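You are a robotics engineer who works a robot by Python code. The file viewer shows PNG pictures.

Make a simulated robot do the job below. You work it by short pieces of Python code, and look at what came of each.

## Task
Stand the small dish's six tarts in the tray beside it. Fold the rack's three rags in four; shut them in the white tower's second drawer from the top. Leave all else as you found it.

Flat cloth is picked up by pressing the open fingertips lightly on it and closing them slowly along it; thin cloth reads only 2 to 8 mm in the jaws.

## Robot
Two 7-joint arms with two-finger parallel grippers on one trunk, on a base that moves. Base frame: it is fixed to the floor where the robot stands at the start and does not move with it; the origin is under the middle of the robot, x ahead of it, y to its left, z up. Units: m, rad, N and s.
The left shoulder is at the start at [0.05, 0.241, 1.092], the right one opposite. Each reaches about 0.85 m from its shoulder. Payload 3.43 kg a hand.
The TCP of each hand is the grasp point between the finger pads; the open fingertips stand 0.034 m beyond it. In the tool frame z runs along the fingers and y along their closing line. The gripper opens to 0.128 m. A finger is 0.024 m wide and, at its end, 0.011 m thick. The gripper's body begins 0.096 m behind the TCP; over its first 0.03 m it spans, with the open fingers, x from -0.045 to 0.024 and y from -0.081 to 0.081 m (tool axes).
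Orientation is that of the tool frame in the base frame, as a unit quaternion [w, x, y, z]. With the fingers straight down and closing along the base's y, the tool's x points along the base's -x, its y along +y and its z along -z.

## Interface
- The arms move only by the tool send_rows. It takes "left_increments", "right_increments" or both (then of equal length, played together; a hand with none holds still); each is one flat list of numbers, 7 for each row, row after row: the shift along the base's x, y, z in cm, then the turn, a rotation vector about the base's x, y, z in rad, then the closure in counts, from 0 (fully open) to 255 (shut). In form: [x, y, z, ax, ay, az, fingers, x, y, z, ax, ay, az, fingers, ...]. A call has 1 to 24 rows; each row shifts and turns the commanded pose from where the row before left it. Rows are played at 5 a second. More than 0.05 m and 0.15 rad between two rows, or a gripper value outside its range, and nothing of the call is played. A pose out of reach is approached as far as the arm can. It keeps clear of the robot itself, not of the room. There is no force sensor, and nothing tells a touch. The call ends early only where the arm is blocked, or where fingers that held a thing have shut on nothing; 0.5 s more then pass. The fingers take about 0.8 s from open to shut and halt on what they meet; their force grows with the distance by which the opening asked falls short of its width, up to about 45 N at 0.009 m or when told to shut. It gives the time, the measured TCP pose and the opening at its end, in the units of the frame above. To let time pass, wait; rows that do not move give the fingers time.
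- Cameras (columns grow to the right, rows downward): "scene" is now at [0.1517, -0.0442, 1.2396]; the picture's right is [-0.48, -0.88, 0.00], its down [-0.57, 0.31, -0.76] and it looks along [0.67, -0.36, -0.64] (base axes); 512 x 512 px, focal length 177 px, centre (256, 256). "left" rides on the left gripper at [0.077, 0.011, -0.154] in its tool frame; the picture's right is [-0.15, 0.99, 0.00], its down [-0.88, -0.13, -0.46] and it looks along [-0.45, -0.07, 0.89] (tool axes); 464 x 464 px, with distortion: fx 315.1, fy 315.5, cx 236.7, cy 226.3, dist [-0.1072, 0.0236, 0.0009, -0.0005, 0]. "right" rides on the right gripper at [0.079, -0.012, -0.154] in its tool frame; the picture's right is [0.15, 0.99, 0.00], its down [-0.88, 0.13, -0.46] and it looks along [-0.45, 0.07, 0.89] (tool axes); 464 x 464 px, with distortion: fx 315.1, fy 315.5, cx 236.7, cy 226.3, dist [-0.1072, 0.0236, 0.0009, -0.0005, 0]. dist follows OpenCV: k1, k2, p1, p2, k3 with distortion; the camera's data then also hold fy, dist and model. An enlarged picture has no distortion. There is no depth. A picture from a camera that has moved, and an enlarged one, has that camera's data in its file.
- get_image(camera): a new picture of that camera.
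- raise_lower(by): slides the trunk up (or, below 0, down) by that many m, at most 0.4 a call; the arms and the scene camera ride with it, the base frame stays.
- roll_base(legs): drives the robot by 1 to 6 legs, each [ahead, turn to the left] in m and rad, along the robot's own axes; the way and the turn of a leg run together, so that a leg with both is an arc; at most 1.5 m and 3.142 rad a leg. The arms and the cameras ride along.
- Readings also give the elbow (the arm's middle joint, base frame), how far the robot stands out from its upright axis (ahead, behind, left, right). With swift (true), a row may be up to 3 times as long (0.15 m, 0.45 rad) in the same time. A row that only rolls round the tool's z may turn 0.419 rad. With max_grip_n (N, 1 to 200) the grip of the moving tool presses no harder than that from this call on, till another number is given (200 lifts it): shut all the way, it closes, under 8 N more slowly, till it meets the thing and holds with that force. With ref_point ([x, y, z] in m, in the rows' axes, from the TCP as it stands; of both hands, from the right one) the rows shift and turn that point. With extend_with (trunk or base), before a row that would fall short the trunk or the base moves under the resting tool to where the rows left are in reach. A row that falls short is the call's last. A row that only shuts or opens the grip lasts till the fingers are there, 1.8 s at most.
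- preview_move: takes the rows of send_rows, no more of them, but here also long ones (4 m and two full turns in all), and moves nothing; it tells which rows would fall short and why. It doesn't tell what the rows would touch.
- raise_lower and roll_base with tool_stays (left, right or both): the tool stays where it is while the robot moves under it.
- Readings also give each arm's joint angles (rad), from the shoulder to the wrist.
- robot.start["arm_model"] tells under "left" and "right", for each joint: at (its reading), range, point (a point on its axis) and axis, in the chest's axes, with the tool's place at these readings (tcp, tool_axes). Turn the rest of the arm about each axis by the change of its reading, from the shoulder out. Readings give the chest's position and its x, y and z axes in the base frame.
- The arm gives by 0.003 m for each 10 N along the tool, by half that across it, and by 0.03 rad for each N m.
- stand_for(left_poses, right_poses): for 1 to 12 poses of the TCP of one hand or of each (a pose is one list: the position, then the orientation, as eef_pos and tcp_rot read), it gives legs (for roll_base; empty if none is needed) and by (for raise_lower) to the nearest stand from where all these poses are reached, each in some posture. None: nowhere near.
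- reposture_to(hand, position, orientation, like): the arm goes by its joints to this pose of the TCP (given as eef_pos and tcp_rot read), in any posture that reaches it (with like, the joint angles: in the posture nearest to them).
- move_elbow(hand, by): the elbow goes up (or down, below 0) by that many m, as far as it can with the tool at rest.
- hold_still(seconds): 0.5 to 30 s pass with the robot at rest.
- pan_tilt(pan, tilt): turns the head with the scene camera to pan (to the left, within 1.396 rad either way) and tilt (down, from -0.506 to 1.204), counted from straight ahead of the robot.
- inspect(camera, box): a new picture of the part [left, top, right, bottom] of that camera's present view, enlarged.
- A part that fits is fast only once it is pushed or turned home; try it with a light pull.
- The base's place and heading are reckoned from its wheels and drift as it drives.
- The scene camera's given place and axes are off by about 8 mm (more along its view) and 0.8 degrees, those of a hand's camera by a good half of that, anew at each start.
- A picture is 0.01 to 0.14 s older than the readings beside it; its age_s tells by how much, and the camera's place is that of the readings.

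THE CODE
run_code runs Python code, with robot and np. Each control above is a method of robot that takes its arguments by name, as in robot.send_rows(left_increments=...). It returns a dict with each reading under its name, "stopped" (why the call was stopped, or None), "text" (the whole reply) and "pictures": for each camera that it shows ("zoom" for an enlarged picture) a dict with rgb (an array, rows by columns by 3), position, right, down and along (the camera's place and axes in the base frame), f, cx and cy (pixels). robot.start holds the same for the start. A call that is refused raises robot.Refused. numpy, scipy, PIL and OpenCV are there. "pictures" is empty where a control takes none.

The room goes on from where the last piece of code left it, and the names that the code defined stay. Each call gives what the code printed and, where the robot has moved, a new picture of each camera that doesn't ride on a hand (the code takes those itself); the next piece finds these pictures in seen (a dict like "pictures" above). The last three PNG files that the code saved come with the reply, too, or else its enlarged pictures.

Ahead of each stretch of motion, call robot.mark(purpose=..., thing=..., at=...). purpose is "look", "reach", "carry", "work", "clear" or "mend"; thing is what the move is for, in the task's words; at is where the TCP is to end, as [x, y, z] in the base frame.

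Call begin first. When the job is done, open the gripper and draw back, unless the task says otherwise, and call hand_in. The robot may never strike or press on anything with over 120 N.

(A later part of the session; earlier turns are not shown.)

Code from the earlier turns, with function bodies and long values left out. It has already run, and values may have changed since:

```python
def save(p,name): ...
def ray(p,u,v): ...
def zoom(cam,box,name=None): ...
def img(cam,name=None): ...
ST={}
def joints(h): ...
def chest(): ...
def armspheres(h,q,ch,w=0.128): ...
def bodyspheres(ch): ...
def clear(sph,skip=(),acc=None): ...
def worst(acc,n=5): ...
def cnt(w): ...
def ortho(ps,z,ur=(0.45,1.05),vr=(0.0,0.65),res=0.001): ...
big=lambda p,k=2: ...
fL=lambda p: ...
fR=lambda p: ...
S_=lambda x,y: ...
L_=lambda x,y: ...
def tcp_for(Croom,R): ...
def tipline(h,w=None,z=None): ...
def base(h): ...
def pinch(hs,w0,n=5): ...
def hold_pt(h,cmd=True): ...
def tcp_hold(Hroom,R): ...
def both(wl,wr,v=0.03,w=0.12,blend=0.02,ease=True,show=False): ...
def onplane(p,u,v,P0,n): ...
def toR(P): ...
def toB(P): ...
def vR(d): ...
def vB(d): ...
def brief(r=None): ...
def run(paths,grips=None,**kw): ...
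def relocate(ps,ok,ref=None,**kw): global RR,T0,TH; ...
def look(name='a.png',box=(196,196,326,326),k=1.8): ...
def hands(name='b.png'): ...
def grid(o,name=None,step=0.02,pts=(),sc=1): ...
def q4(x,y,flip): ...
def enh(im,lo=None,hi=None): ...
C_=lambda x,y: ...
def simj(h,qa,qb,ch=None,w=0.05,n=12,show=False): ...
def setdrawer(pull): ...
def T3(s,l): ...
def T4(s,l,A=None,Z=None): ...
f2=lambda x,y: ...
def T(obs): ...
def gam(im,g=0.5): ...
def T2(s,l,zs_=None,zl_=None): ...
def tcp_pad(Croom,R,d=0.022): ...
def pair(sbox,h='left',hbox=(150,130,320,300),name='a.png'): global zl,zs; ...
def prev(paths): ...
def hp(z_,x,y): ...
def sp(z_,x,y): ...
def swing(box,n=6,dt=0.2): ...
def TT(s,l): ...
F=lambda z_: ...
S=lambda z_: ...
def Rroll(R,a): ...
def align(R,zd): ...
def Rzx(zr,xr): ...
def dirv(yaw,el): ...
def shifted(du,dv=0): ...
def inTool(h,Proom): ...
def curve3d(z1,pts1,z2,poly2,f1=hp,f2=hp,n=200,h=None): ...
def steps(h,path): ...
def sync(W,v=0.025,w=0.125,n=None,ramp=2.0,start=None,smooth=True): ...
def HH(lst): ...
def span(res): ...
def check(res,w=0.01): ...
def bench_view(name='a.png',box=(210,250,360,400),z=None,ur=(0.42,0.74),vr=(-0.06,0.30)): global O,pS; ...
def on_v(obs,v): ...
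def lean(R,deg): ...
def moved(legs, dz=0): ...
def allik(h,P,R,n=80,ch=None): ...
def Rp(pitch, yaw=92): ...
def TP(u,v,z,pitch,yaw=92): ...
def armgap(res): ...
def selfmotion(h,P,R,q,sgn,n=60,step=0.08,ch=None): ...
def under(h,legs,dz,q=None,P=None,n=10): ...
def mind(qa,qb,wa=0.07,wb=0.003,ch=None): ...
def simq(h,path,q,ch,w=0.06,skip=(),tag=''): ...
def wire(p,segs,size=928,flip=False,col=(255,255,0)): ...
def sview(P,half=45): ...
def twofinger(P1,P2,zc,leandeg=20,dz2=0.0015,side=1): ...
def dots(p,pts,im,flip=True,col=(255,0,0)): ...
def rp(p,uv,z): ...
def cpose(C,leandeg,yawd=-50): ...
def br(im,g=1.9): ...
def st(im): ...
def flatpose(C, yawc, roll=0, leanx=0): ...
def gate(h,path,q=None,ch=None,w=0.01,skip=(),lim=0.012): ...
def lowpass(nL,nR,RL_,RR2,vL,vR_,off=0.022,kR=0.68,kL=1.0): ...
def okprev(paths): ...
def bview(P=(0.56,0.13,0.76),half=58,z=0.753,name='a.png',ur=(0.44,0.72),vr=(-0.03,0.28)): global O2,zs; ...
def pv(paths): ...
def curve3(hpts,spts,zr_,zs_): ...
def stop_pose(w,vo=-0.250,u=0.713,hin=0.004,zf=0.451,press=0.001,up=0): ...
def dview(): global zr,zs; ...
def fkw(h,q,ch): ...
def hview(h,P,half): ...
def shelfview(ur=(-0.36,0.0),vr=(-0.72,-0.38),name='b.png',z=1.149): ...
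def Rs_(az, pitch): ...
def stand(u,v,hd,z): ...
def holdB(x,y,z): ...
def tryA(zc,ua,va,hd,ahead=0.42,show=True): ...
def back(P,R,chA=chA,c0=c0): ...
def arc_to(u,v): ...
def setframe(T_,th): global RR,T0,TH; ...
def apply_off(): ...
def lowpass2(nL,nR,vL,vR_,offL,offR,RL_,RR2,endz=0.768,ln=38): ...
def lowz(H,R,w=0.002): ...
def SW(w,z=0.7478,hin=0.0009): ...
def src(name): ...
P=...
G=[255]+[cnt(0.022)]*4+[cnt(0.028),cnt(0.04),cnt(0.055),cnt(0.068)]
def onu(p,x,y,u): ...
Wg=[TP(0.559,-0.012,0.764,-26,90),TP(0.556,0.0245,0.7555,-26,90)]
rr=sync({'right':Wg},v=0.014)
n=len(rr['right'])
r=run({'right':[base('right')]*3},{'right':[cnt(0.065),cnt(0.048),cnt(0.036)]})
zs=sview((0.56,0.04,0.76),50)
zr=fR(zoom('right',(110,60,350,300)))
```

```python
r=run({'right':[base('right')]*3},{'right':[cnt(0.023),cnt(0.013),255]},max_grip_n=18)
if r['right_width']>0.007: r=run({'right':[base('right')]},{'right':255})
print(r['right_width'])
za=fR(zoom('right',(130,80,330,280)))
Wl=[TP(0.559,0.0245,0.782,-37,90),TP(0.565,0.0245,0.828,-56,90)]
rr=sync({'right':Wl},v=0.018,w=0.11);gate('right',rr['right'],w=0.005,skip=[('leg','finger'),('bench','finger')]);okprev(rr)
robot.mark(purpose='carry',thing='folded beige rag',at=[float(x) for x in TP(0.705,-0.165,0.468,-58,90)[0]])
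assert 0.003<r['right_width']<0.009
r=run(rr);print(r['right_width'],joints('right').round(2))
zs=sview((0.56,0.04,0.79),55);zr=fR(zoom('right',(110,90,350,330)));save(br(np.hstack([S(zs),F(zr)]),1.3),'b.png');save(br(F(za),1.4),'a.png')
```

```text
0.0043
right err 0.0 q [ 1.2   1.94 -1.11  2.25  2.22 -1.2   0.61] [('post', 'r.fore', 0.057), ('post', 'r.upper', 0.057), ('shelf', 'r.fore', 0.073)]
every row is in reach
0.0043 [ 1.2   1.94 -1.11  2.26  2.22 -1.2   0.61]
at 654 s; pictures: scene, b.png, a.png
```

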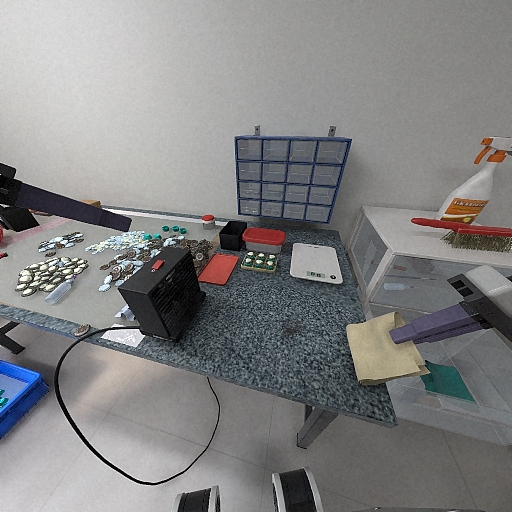

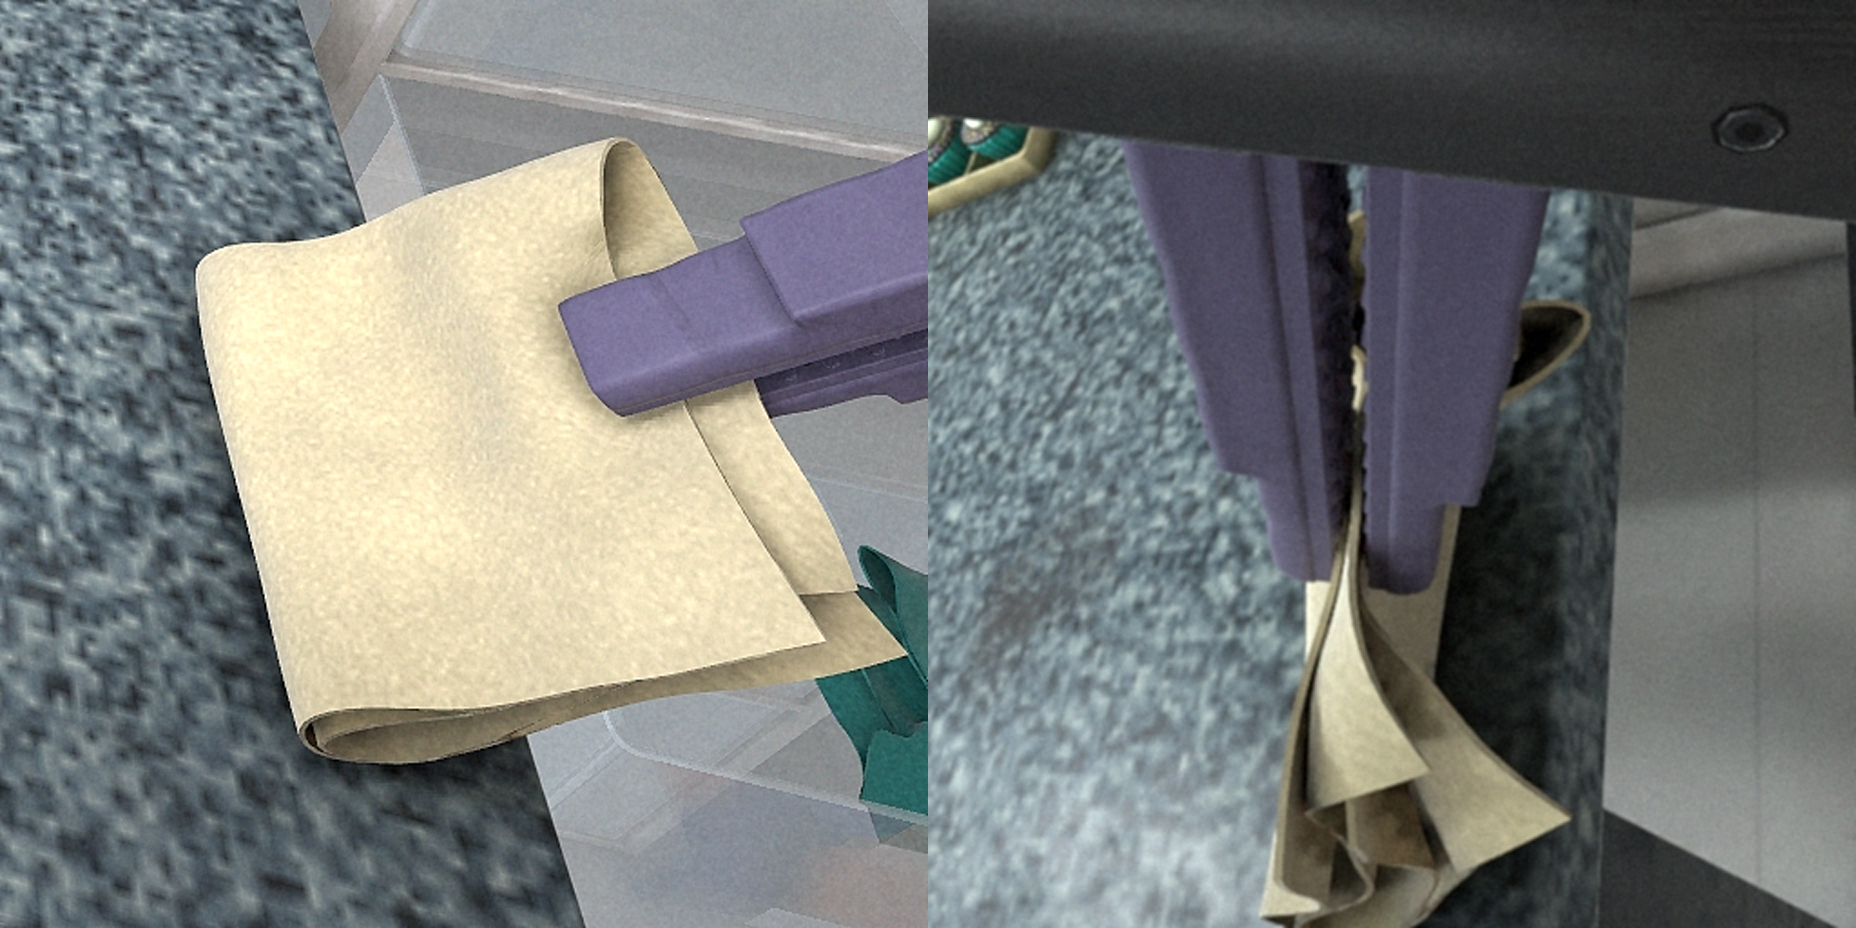

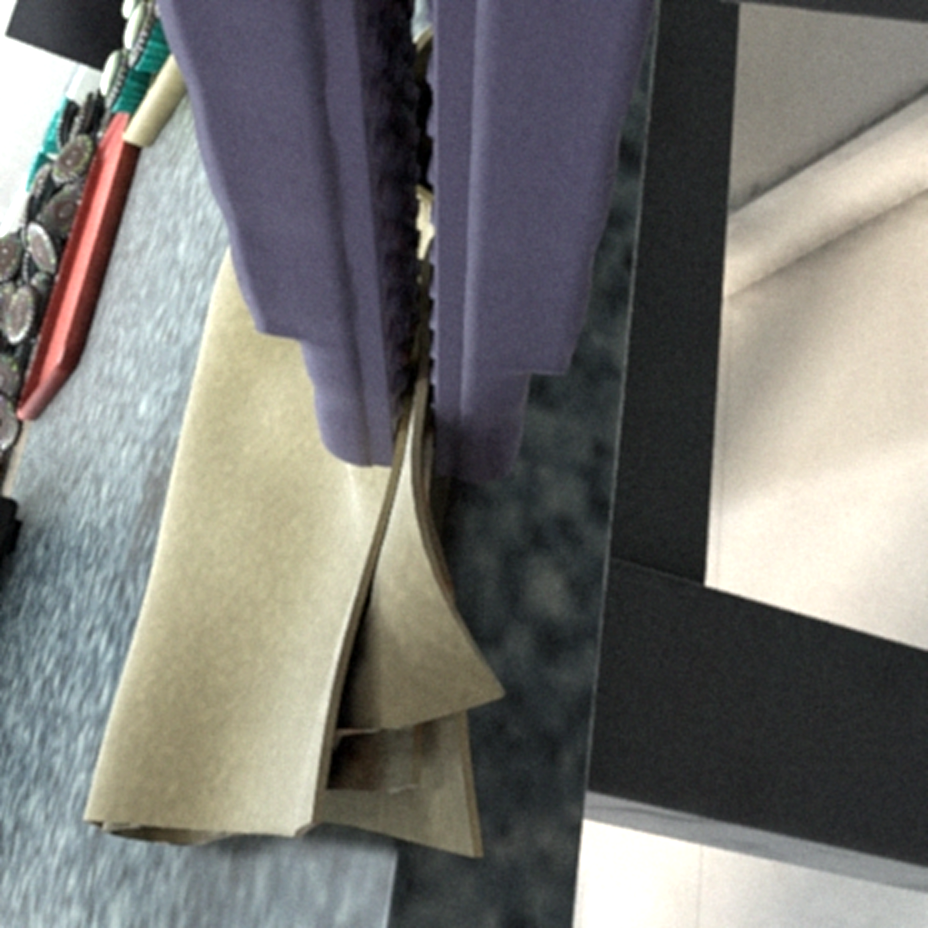

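```python
Wc=[TP(0.580,0.010,0.866,-66,90),TP(0.625,-0.04,0.868,-74,90),TP(0.68,-0.105,0.825,-77,90),TP(0.702,-0.135,0.745,-76,90),TP(0.705,-0.13,0.66,-73,90),TP(0.705,-0.112,0.595,-69,90),TP(0.705,-0.102,0.560,-66,90)]
Wd=[TP(0.705,-0.100,0.536,-64,90),TP(0.705,-0.127,0.512,-59,90),TP(0.705,-0.150,0.489,-55,90),TP(0.705,-0.166,0.467,-52,90)]
rr=sync({'right':Wc},v=0.026,w=0.11);q=gate('right',rr['right'],w=0.006,skip=[('leg','finger'),('bench','finger')]);okprev(rr);print(len(rr['right']))
r3=sync({'right':Wd},start={'right':Wc[-1]},v=0.012);simq('right',r3['right'],q,chest(),0.03,skip=[('dfloor','finger')])
prev({'right':[rr['right'][i] for i in (4,8,12,-1)]+[Wd[1],Wd[-1]]})
```

```text
right err 0.0 q [ 0.72  1.42 -1.25  1.36  2.05 -0.97  0.02] [('dleft', 'r.finger', 0.023), ('tophandle', 'r.wrist', 0.04), ('tophandle', 'r.fore', 0.047)]
every row is in reach
20
 right err 0.0104 q [ 0.66  0.85 -0.95  0.05  2.2  -1.48 -0.82] elb [ 0.51 -0.16  0.84] [('dleft', 'r.finger', 0.011), ('dfront', 'r.cam', 0.028), ('dhandle', 'r.cam', 0.033), ('dleft', 'r.body', 0.037)]
right hand would fall short: row 6 (row 6: the arm is stretched; short by 0.006 m and 0.017 rad; the last pose is in reach with the trunk moved by -0.15 m; with extend_with the robot looks for a place from which the rows are in reach)
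at 654 s; pictures: scene
```

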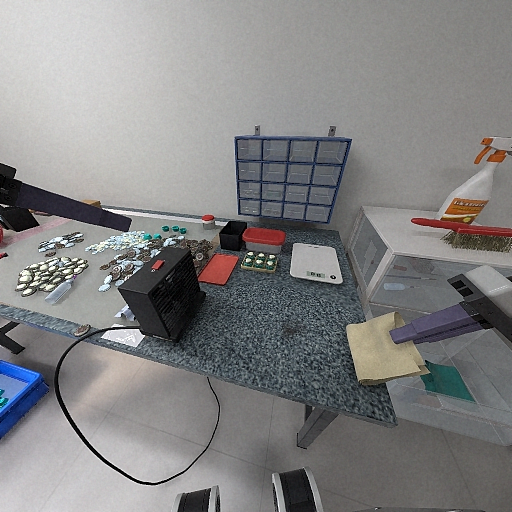

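```python
c0=chest();q0=q.copy()
for dz in (0,-0.04,-0.06):
    c2=(c0[0]+[0,0,dz],c0[1]);acc={};clear(armspheres('left',joints('left'),c2),acc=acc);clear(bodyspheres(c2),acc=acc);print(dz,worst(acc))
    for pf in(-60,-56,-52):
        Wd=[TP(0.705,-0.100,0.536,-65,90),TP(0.705,-0.127,0.512,(-65*2+pf)/3,90),TP(0.705,-0.150,0.489,(-65+2*pf)/3,90),TP(0.705,-0.166,0.467,pf,90)]
        r3=sync({'right':Wd},start={'right':Wc[-1]},v=0.012);simq('right',r3['right'],q0,c2,0.03,skip=[('dfloor','finger'),('dleft','finger')],tag=str(pf))
print(src('bodyspheres'));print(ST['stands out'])
```

```text
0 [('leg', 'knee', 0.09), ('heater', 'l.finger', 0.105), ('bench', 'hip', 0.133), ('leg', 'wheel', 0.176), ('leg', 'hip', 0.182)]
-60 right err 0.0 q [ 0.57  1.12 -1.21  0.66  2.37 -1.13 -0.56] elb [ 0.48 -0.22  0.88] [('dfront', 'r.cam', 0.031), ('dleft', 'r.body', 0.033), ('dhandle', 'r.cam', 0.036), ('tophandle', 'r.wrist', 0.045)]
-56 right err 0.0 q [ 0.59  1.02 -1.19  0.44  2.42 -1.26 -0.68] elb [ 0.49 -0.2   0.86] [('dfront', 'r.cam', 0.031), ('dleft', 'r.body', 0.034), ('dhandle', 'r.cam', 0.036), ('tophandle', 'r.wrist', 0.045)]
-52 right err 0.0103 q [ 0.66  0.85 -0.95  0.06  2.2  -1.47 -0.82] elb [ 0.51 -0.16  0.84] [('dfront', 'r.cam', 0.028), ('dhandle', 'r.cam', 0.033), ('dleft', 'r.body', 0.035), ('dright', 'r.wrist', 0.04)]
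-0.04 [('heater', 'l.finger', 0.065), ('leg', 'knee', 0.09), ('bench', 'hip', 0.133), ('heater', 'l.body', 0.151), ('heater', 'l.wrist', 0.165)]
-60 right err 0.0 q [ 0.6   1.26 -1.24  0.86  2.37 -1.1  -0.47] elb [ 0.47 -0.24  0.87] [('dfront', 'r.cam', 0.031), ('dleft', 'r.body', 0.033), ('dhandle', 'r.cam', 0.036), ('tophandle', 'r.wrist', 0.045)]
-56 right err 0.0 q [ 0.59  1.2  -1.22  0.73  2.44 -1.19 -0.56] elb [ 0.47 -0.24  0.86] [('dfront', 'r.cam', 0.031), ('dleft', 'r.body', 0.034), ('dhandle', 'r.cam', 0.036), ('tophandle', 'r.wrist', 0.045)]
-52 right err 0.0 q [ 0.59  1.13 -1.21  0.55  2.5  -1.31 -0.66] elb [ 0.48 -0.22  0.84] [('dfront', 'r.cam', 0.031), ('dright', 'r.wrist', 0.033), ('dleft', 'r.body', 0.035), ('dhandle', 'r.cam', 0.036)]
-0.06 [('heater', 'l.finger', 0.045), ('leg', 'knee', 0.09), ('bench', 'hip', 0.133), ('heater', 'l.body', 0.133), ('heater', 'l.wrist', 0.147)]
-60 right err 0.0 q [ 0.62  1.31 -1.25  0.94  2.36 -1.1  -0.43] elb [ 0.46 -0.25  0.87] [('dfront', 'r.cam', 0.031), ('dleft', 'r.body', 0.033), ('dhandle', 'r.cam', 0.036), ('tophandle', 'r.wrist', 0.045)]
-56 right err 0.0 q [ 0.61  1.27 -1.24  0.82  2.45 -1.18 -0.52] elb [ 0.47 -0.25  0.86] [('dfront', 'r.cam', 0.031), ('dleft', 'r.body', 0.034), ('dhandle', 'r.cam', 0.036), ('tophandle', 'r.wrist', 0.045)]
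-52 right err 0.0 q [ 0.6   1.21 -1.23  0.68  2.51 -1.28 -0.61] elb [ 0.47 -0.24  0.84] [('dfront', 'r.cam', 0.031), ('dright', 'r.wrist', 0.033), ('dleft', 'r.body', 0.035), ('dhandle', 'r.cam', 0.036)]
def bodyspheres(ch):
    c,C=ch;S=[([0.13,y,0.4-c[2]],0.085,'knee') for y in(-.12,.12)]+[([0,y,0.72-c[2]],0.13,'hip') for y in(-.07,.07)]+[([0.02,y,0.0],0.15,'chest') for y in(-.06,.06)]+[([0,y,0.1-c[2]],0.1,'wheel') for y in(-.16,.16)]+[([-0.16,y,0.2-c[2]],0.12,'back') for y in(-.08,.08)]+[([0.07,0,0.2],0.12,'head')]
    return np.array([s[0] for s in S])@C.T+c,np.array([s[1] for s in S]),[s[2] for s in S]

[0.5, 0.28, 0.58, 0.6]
at 654 s; pictures: none, as the robot has not moved
```

```python
r=run(rr);print(r['right_width'],r['stopped'],joints('right').round(2))
zs=sview((0.70,-0.12,0.52),40);zr=fR(zoom('right',(110,60,350,300)))
save(br(np.hstack([S(zs),F(zr)]),1.3),'a.png');save(br(big(fR(img('right')))[::-1,::-1],1.2),'b.png')
```

```text
0.0043 None [ 0.77  1.42 -1.31  1.37  2.06 -0.96  0.02]
at 659 s; pictures: scene, a.png, b.png
```

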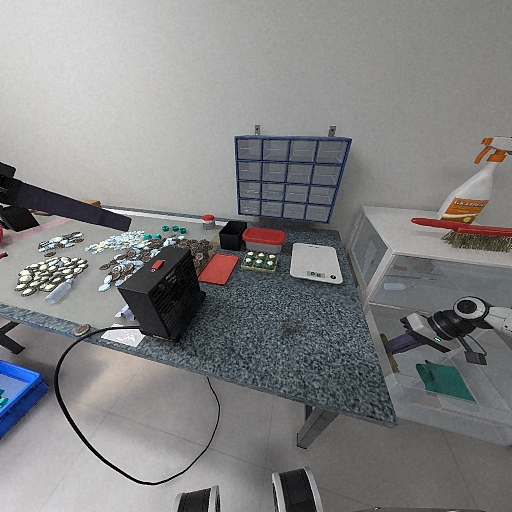

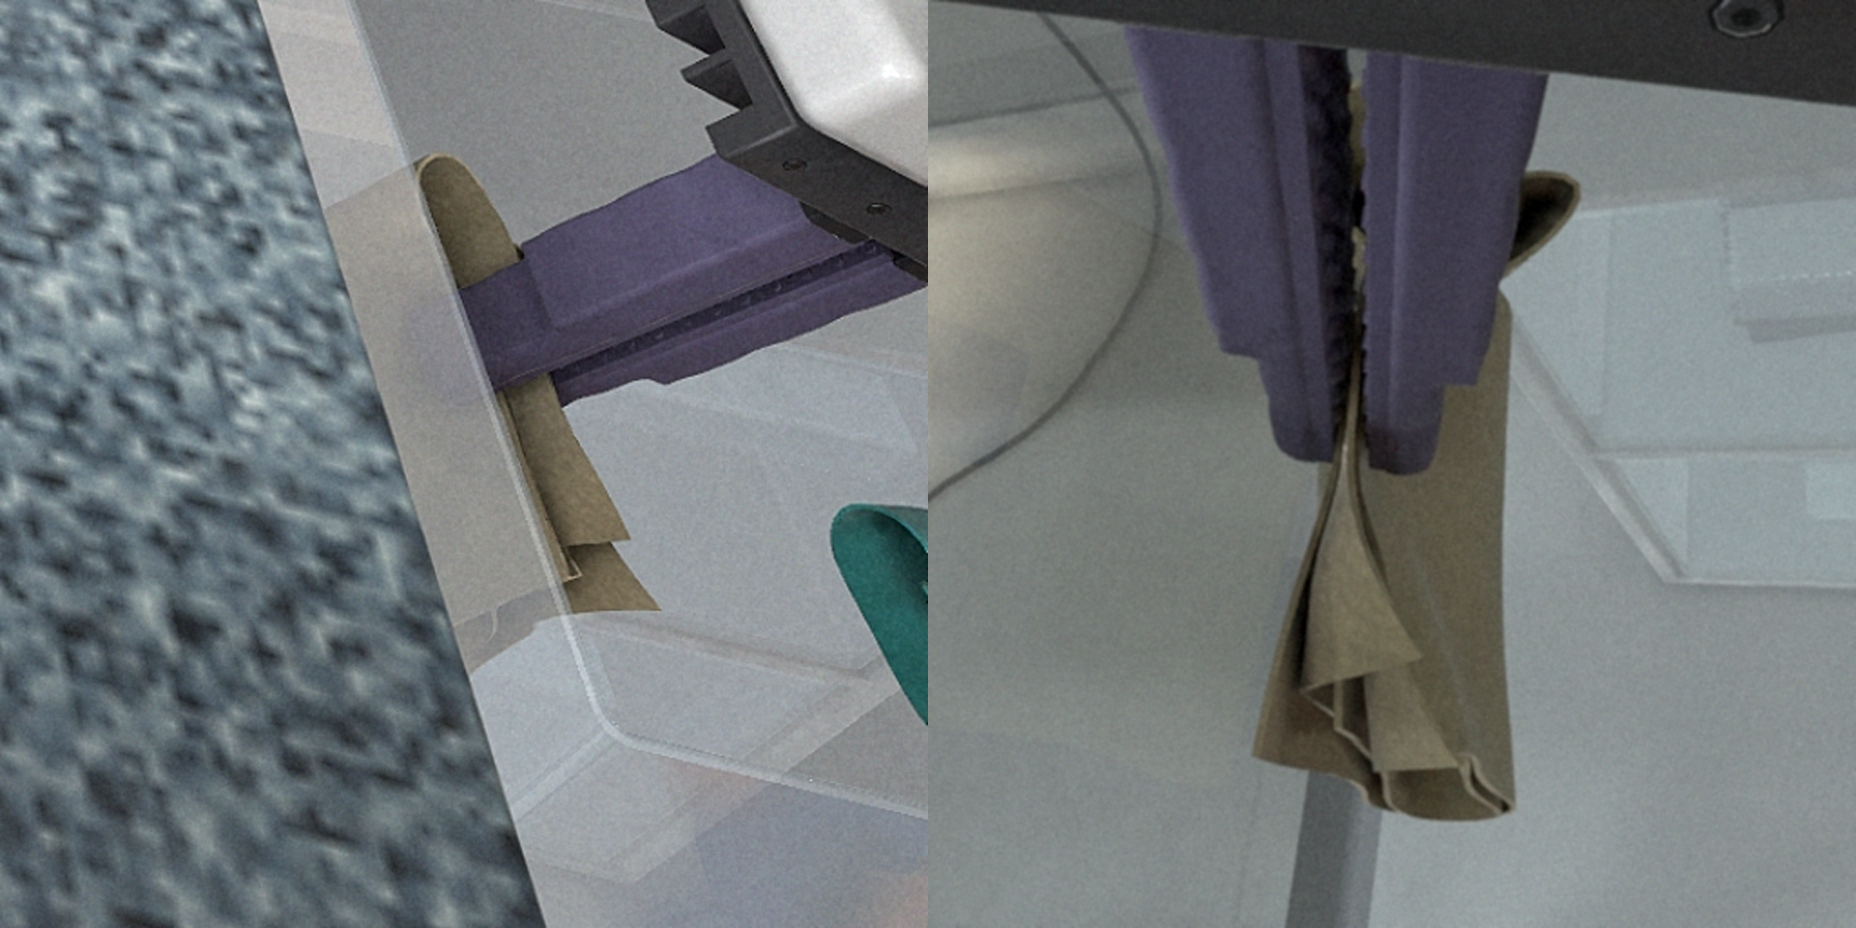

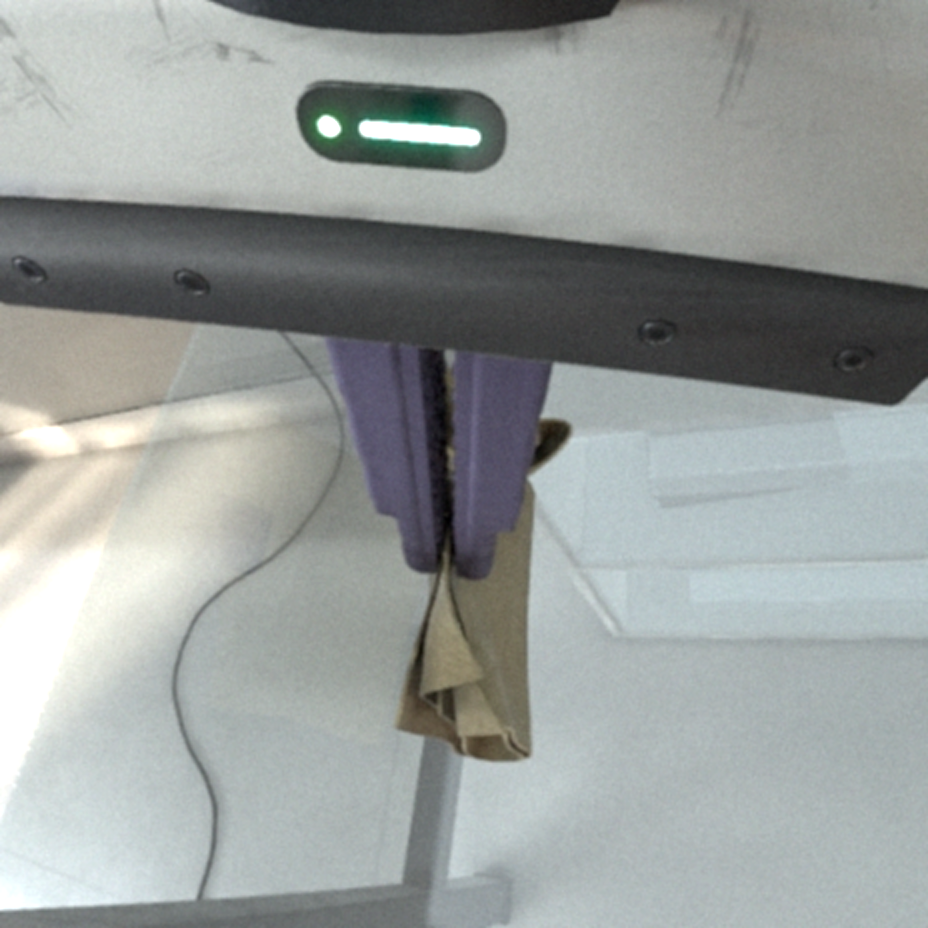

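```python
for a,b in [((578,575),(1254,753)),((630,539),(1420,659)),((662,609),(1460,767))]:
    print(T([sp(zs,*a),hp(zr,b[0]-928,b[1])]))
for b in [(1512,812),(1450,820),(1390,808),(1508,320)]:
    print(b,[onu(*hp(zr,b[0]-928,b[1]),u) for u in((0.64,0.645,0.65) if b[1]>500 else (0.76,0.77))])
```

```text
(array([ 0.643, -0.105,  0.579]), array([0.0005, 0.0005]))
(array([ 0.659, -0.126,  0.573]), array([0.0008, 0.0008]))
(array([ 0.646, -0.131,  0.567]), array([0.0008, 0.0008]))
(1512, 812) [array([ 0.64  , -0.1405,  0.5698]), array([ 0.645 , -0.1176,  0.498 ]), array([ 0.65  , -0.0947,  0.4262])]
(1450, 820) [array([ 0.64  , -0.1191,  0.5356]), array([ 0.645 , -0.0869,  0.449 ]), array([ 0.65  , -0.0547,  0.3624])]
(1390, 808) [array([ 0.64  , -0.1126,  0.546 ]), array([ 0.645 , -0.0776,  0.4639]), array([ 0.65  , -0.0425,  0.3818])]
(1508, 320) [array([ 0.76  , -0.1018,  0.483 ]), array([ 0.77  , -0.0948,  0.4638])]
at 659 s; pictures: none, as the robot has not moved
```

```python
Wd=[TP(0.705,-0.094,0.548,-65,90),TP(0.705,-0.098,0.533,-64,90),TP(0.705,-0.122,0.513,-62,90),TP(0.705,-0.146,0.490,-60,90)]
rr=sync({'right':Wd},v=0.012,w=0.08);gate('right',rr['right'],w=0.006,skip=[('dfloor','finger'),('dleft','finger')]);okprev(rr)
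r=run(rr);print(r['right_width'],joints('right').round(2))
zs=sview((0.70,-0.15,0.48),36);zr=fR(zoom('right',(90,50,350,310)))
save(br(np.hstack([S(zs),F(zr)]),1.3),'a.png')
O1=ortho([zr],0.46,ur=(0.61,0.81),vr=(-0.23,-0.03),res=0.2/928);save(br(grid(O1),1.3),'b.png')
```

```text
right err 0.0 q [ 0.61  1.23 -1.28  0.88  2.38 -1.05 -0.45] [('dfront', 'r.cam', 0.031), ('dleft', 'r.body', 0.033), ('dhandle', 'r.cam', 0.036)]
every row is in reach
right off by mm [ 0.   0.2 -1.2]
0.0043 [ 0.6   1.22 -1.26  0.89  2.35 -1.04 -0.43]
at 662 s; pictures: scene, a.png, b.png
```

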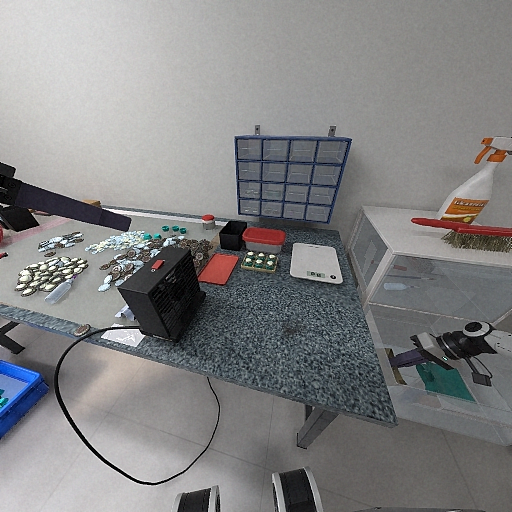

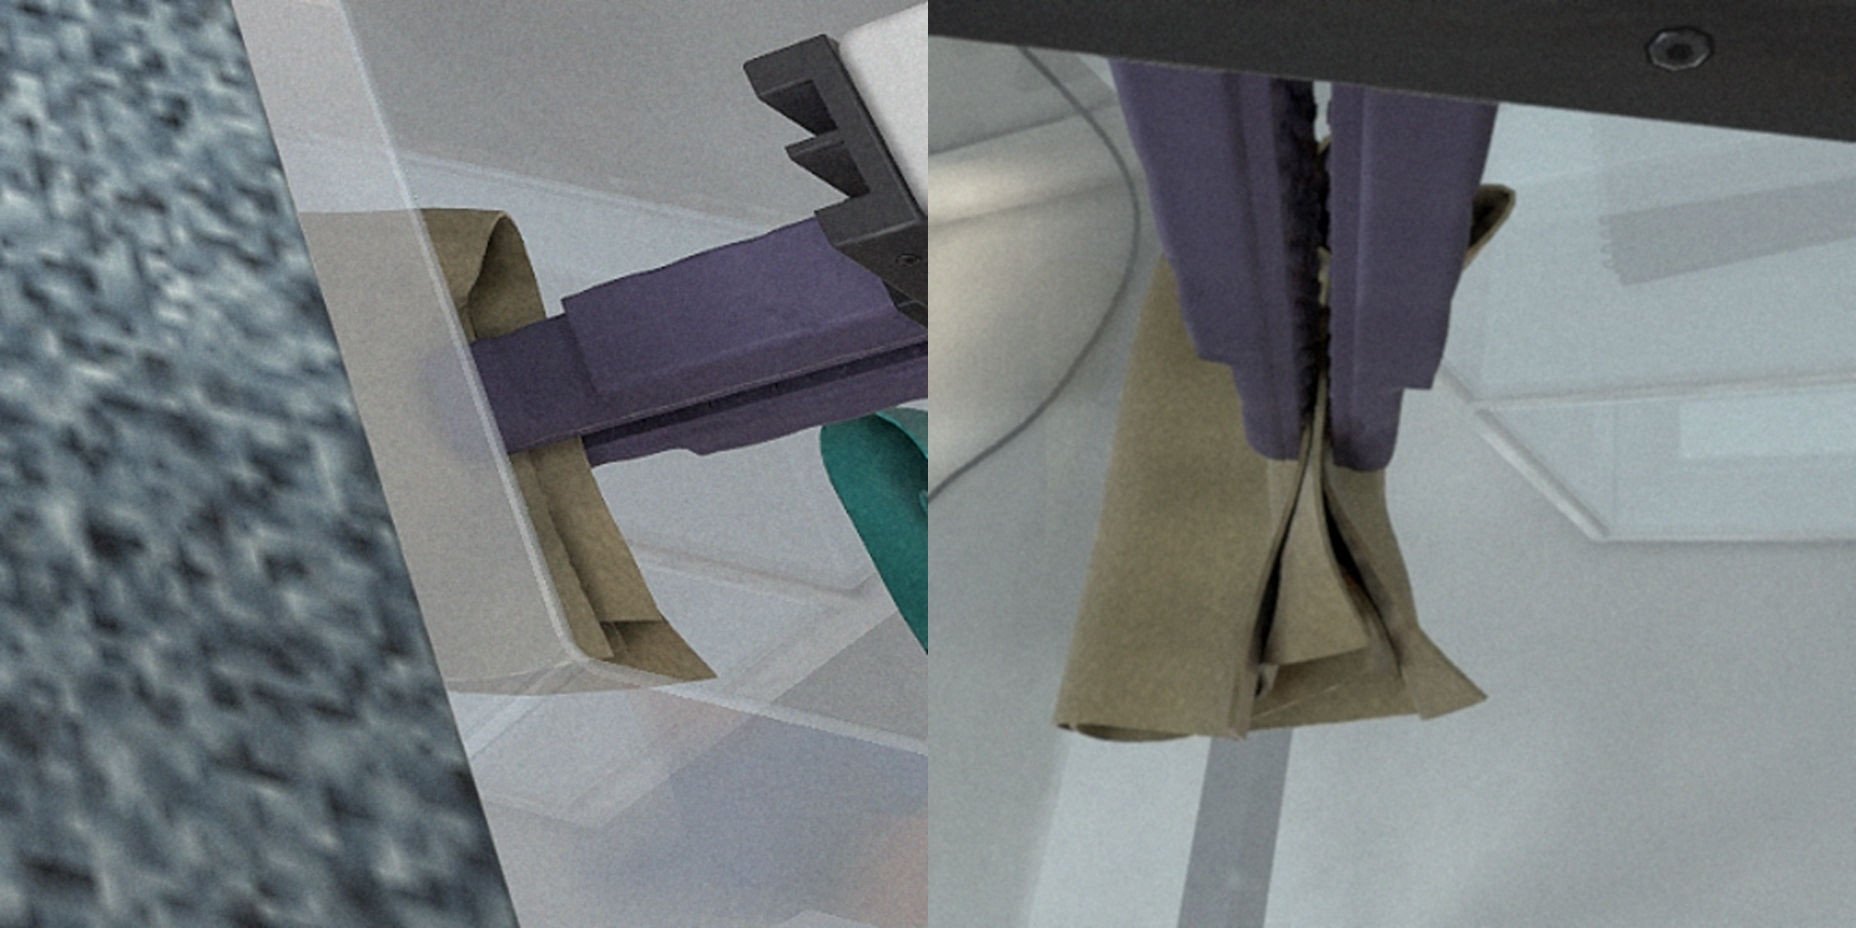

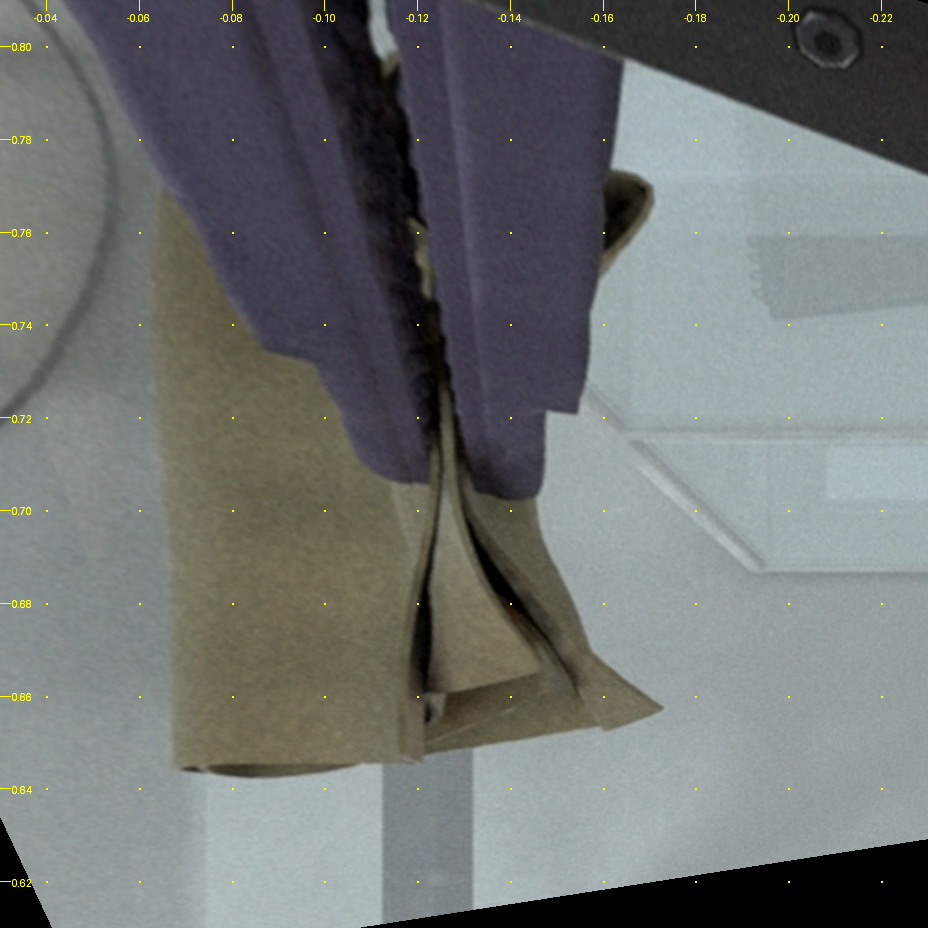

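```python
Wd=[TP(0.705,-0.158,0.477,-59,90),TP(0.705,-0.165,0.467,-58,90)]
rr=sync({'right':Wd},v=0.009,w=0.06);gate('right',rr['right'],w=0.006,skip=[('dfloor','finger'),('dleft','finger')],lim=0.02);okprev(rr)
r=run(rr);print(r['right_width'],joints('right').round(2))
def dv2(P=(0.70,-0.15,0.47),z=0.46,vr=(-0.24,-0.04)):
    global zs,zr
    zs=sview(P,36);zr=fR(zoom('right',(70,30,370,330)))
    O1=ortho([zr],z,ur=(0.61,0.81),vr=vr,res=0.2/928);save(br(np.hstack([S(zs),grid(O1)]),1.3),'a.png')
dv2();save(br(F(zr),1.3),'b.png')
```

```text
right err 0.0 q [ 0.58  1.09 -1.23  0.58  2.42 -1.18 -0.61] [('dfront', 'r.cam', 0.031), ('dhandle', 'r.cam', 0.036), ('dright', 'r.wrist', 0.062)]
every row is in reach
0.0043 [ 0.58  1.09 -1.22  0.59  2.4  -1.17 -0.6 ]
at 663 s; pictures: scene, a.png, b.png
```

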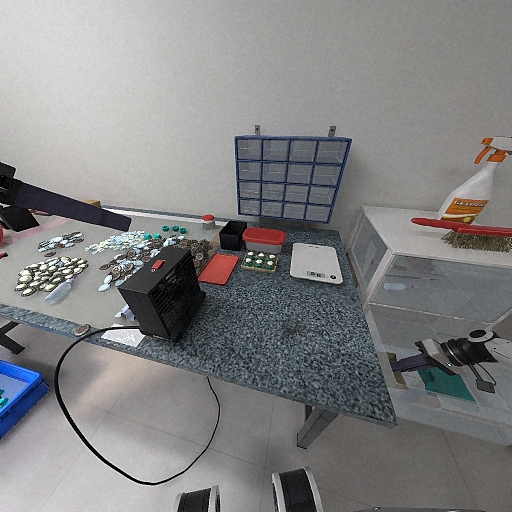

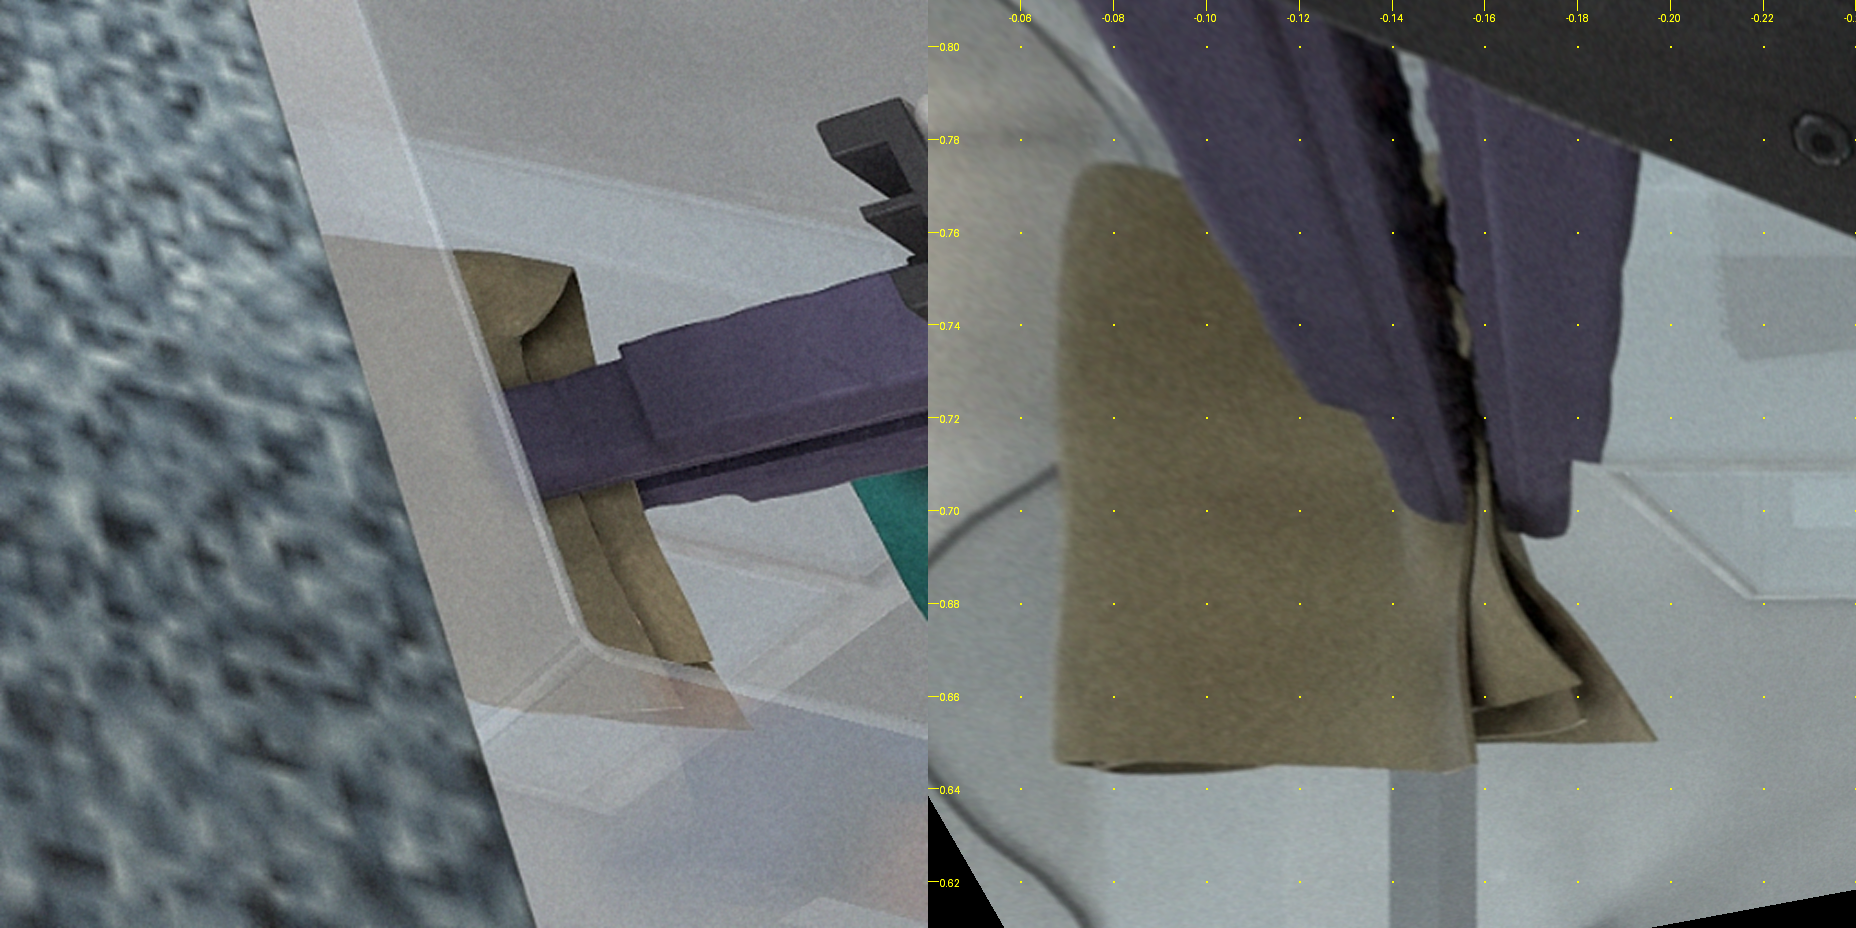

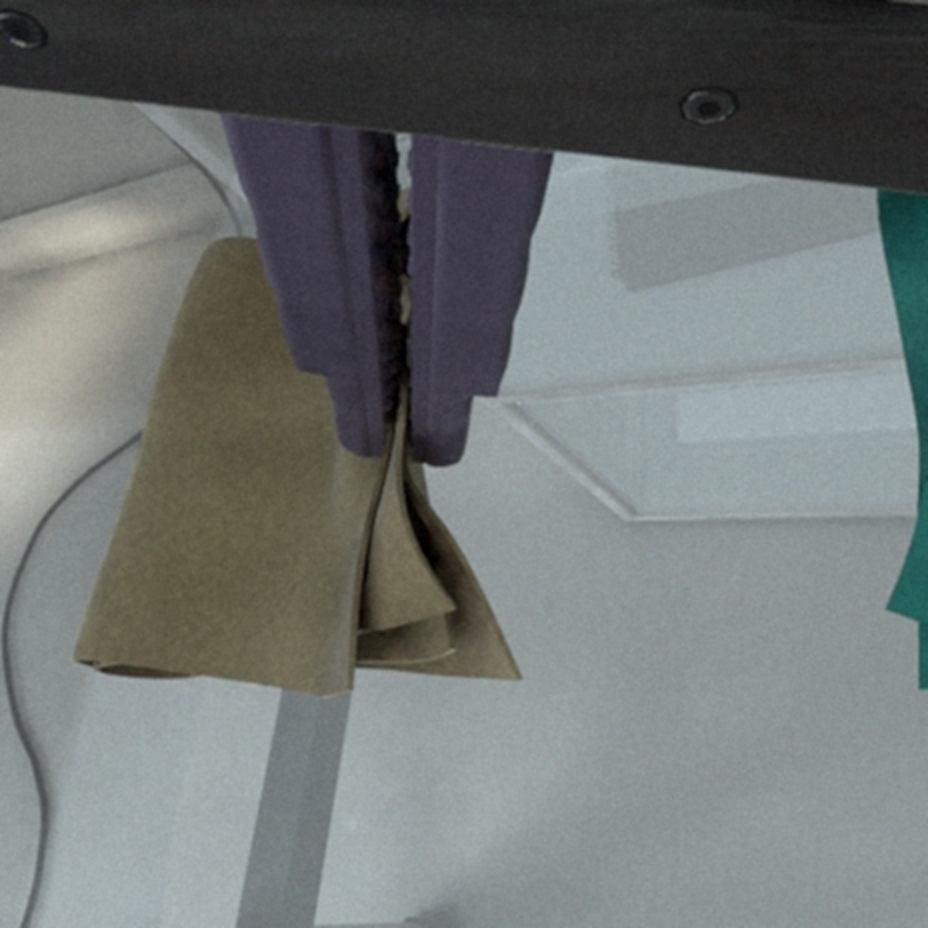

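```python
robot.mark(purpose='clear',thing='folded beige rag',at=[float(x) for x in TP(0.705,-0.215,0.575,-84,90)[0]])
P=[TP(0.705,v,z,p,90) for v,z,p in [(-0.165,0.468,-58),(-0.167,0.471,-58),(-0.171,0.473,-58),(-0.181,0.478,-60),(-0.195,0.487,-63),(-0.209,0.501,-68),(-0.217,0.522,-73),(-0.219,0.548,-79),(-0.215,0.575,-84)]]
gate('right',P,w=0.03,skip=[('dfloor','finger')],lim=0.02);okprev({'right':P})
r=run({'right':P},{'right':[cnt(0.03)]*len(P)});print(r['right_width'],r['stopped'])
zs=sview((0.70,-0.2,0.46),45);zr=fR(zoom('right',(110,20,400,310)))
O1=ortho([zr],0.458,ur=(0.59,0.83),vr=(-0.29,-0.05),res=0.24/928)
save(br(np.hstack([S(zs),grid(O1)]),1.3),'a.png');save(br(F(zr),1.3),'b.png')
```

```text
right err 0.0 q [ 0.84  1.5  -1.32  1.36  1.75 -1.07  0.14] [('dfront', 'r.cam', 0.031), ('dhandle', 'r.cam', 0.036), ('tophandle', 'r.wrist', 0.04)]
every row is in reach
right off by mm [ 0.4 -0.9 -0.7]
0.0303 None
at 666 s; pictures: scene, a.png, b.png
```

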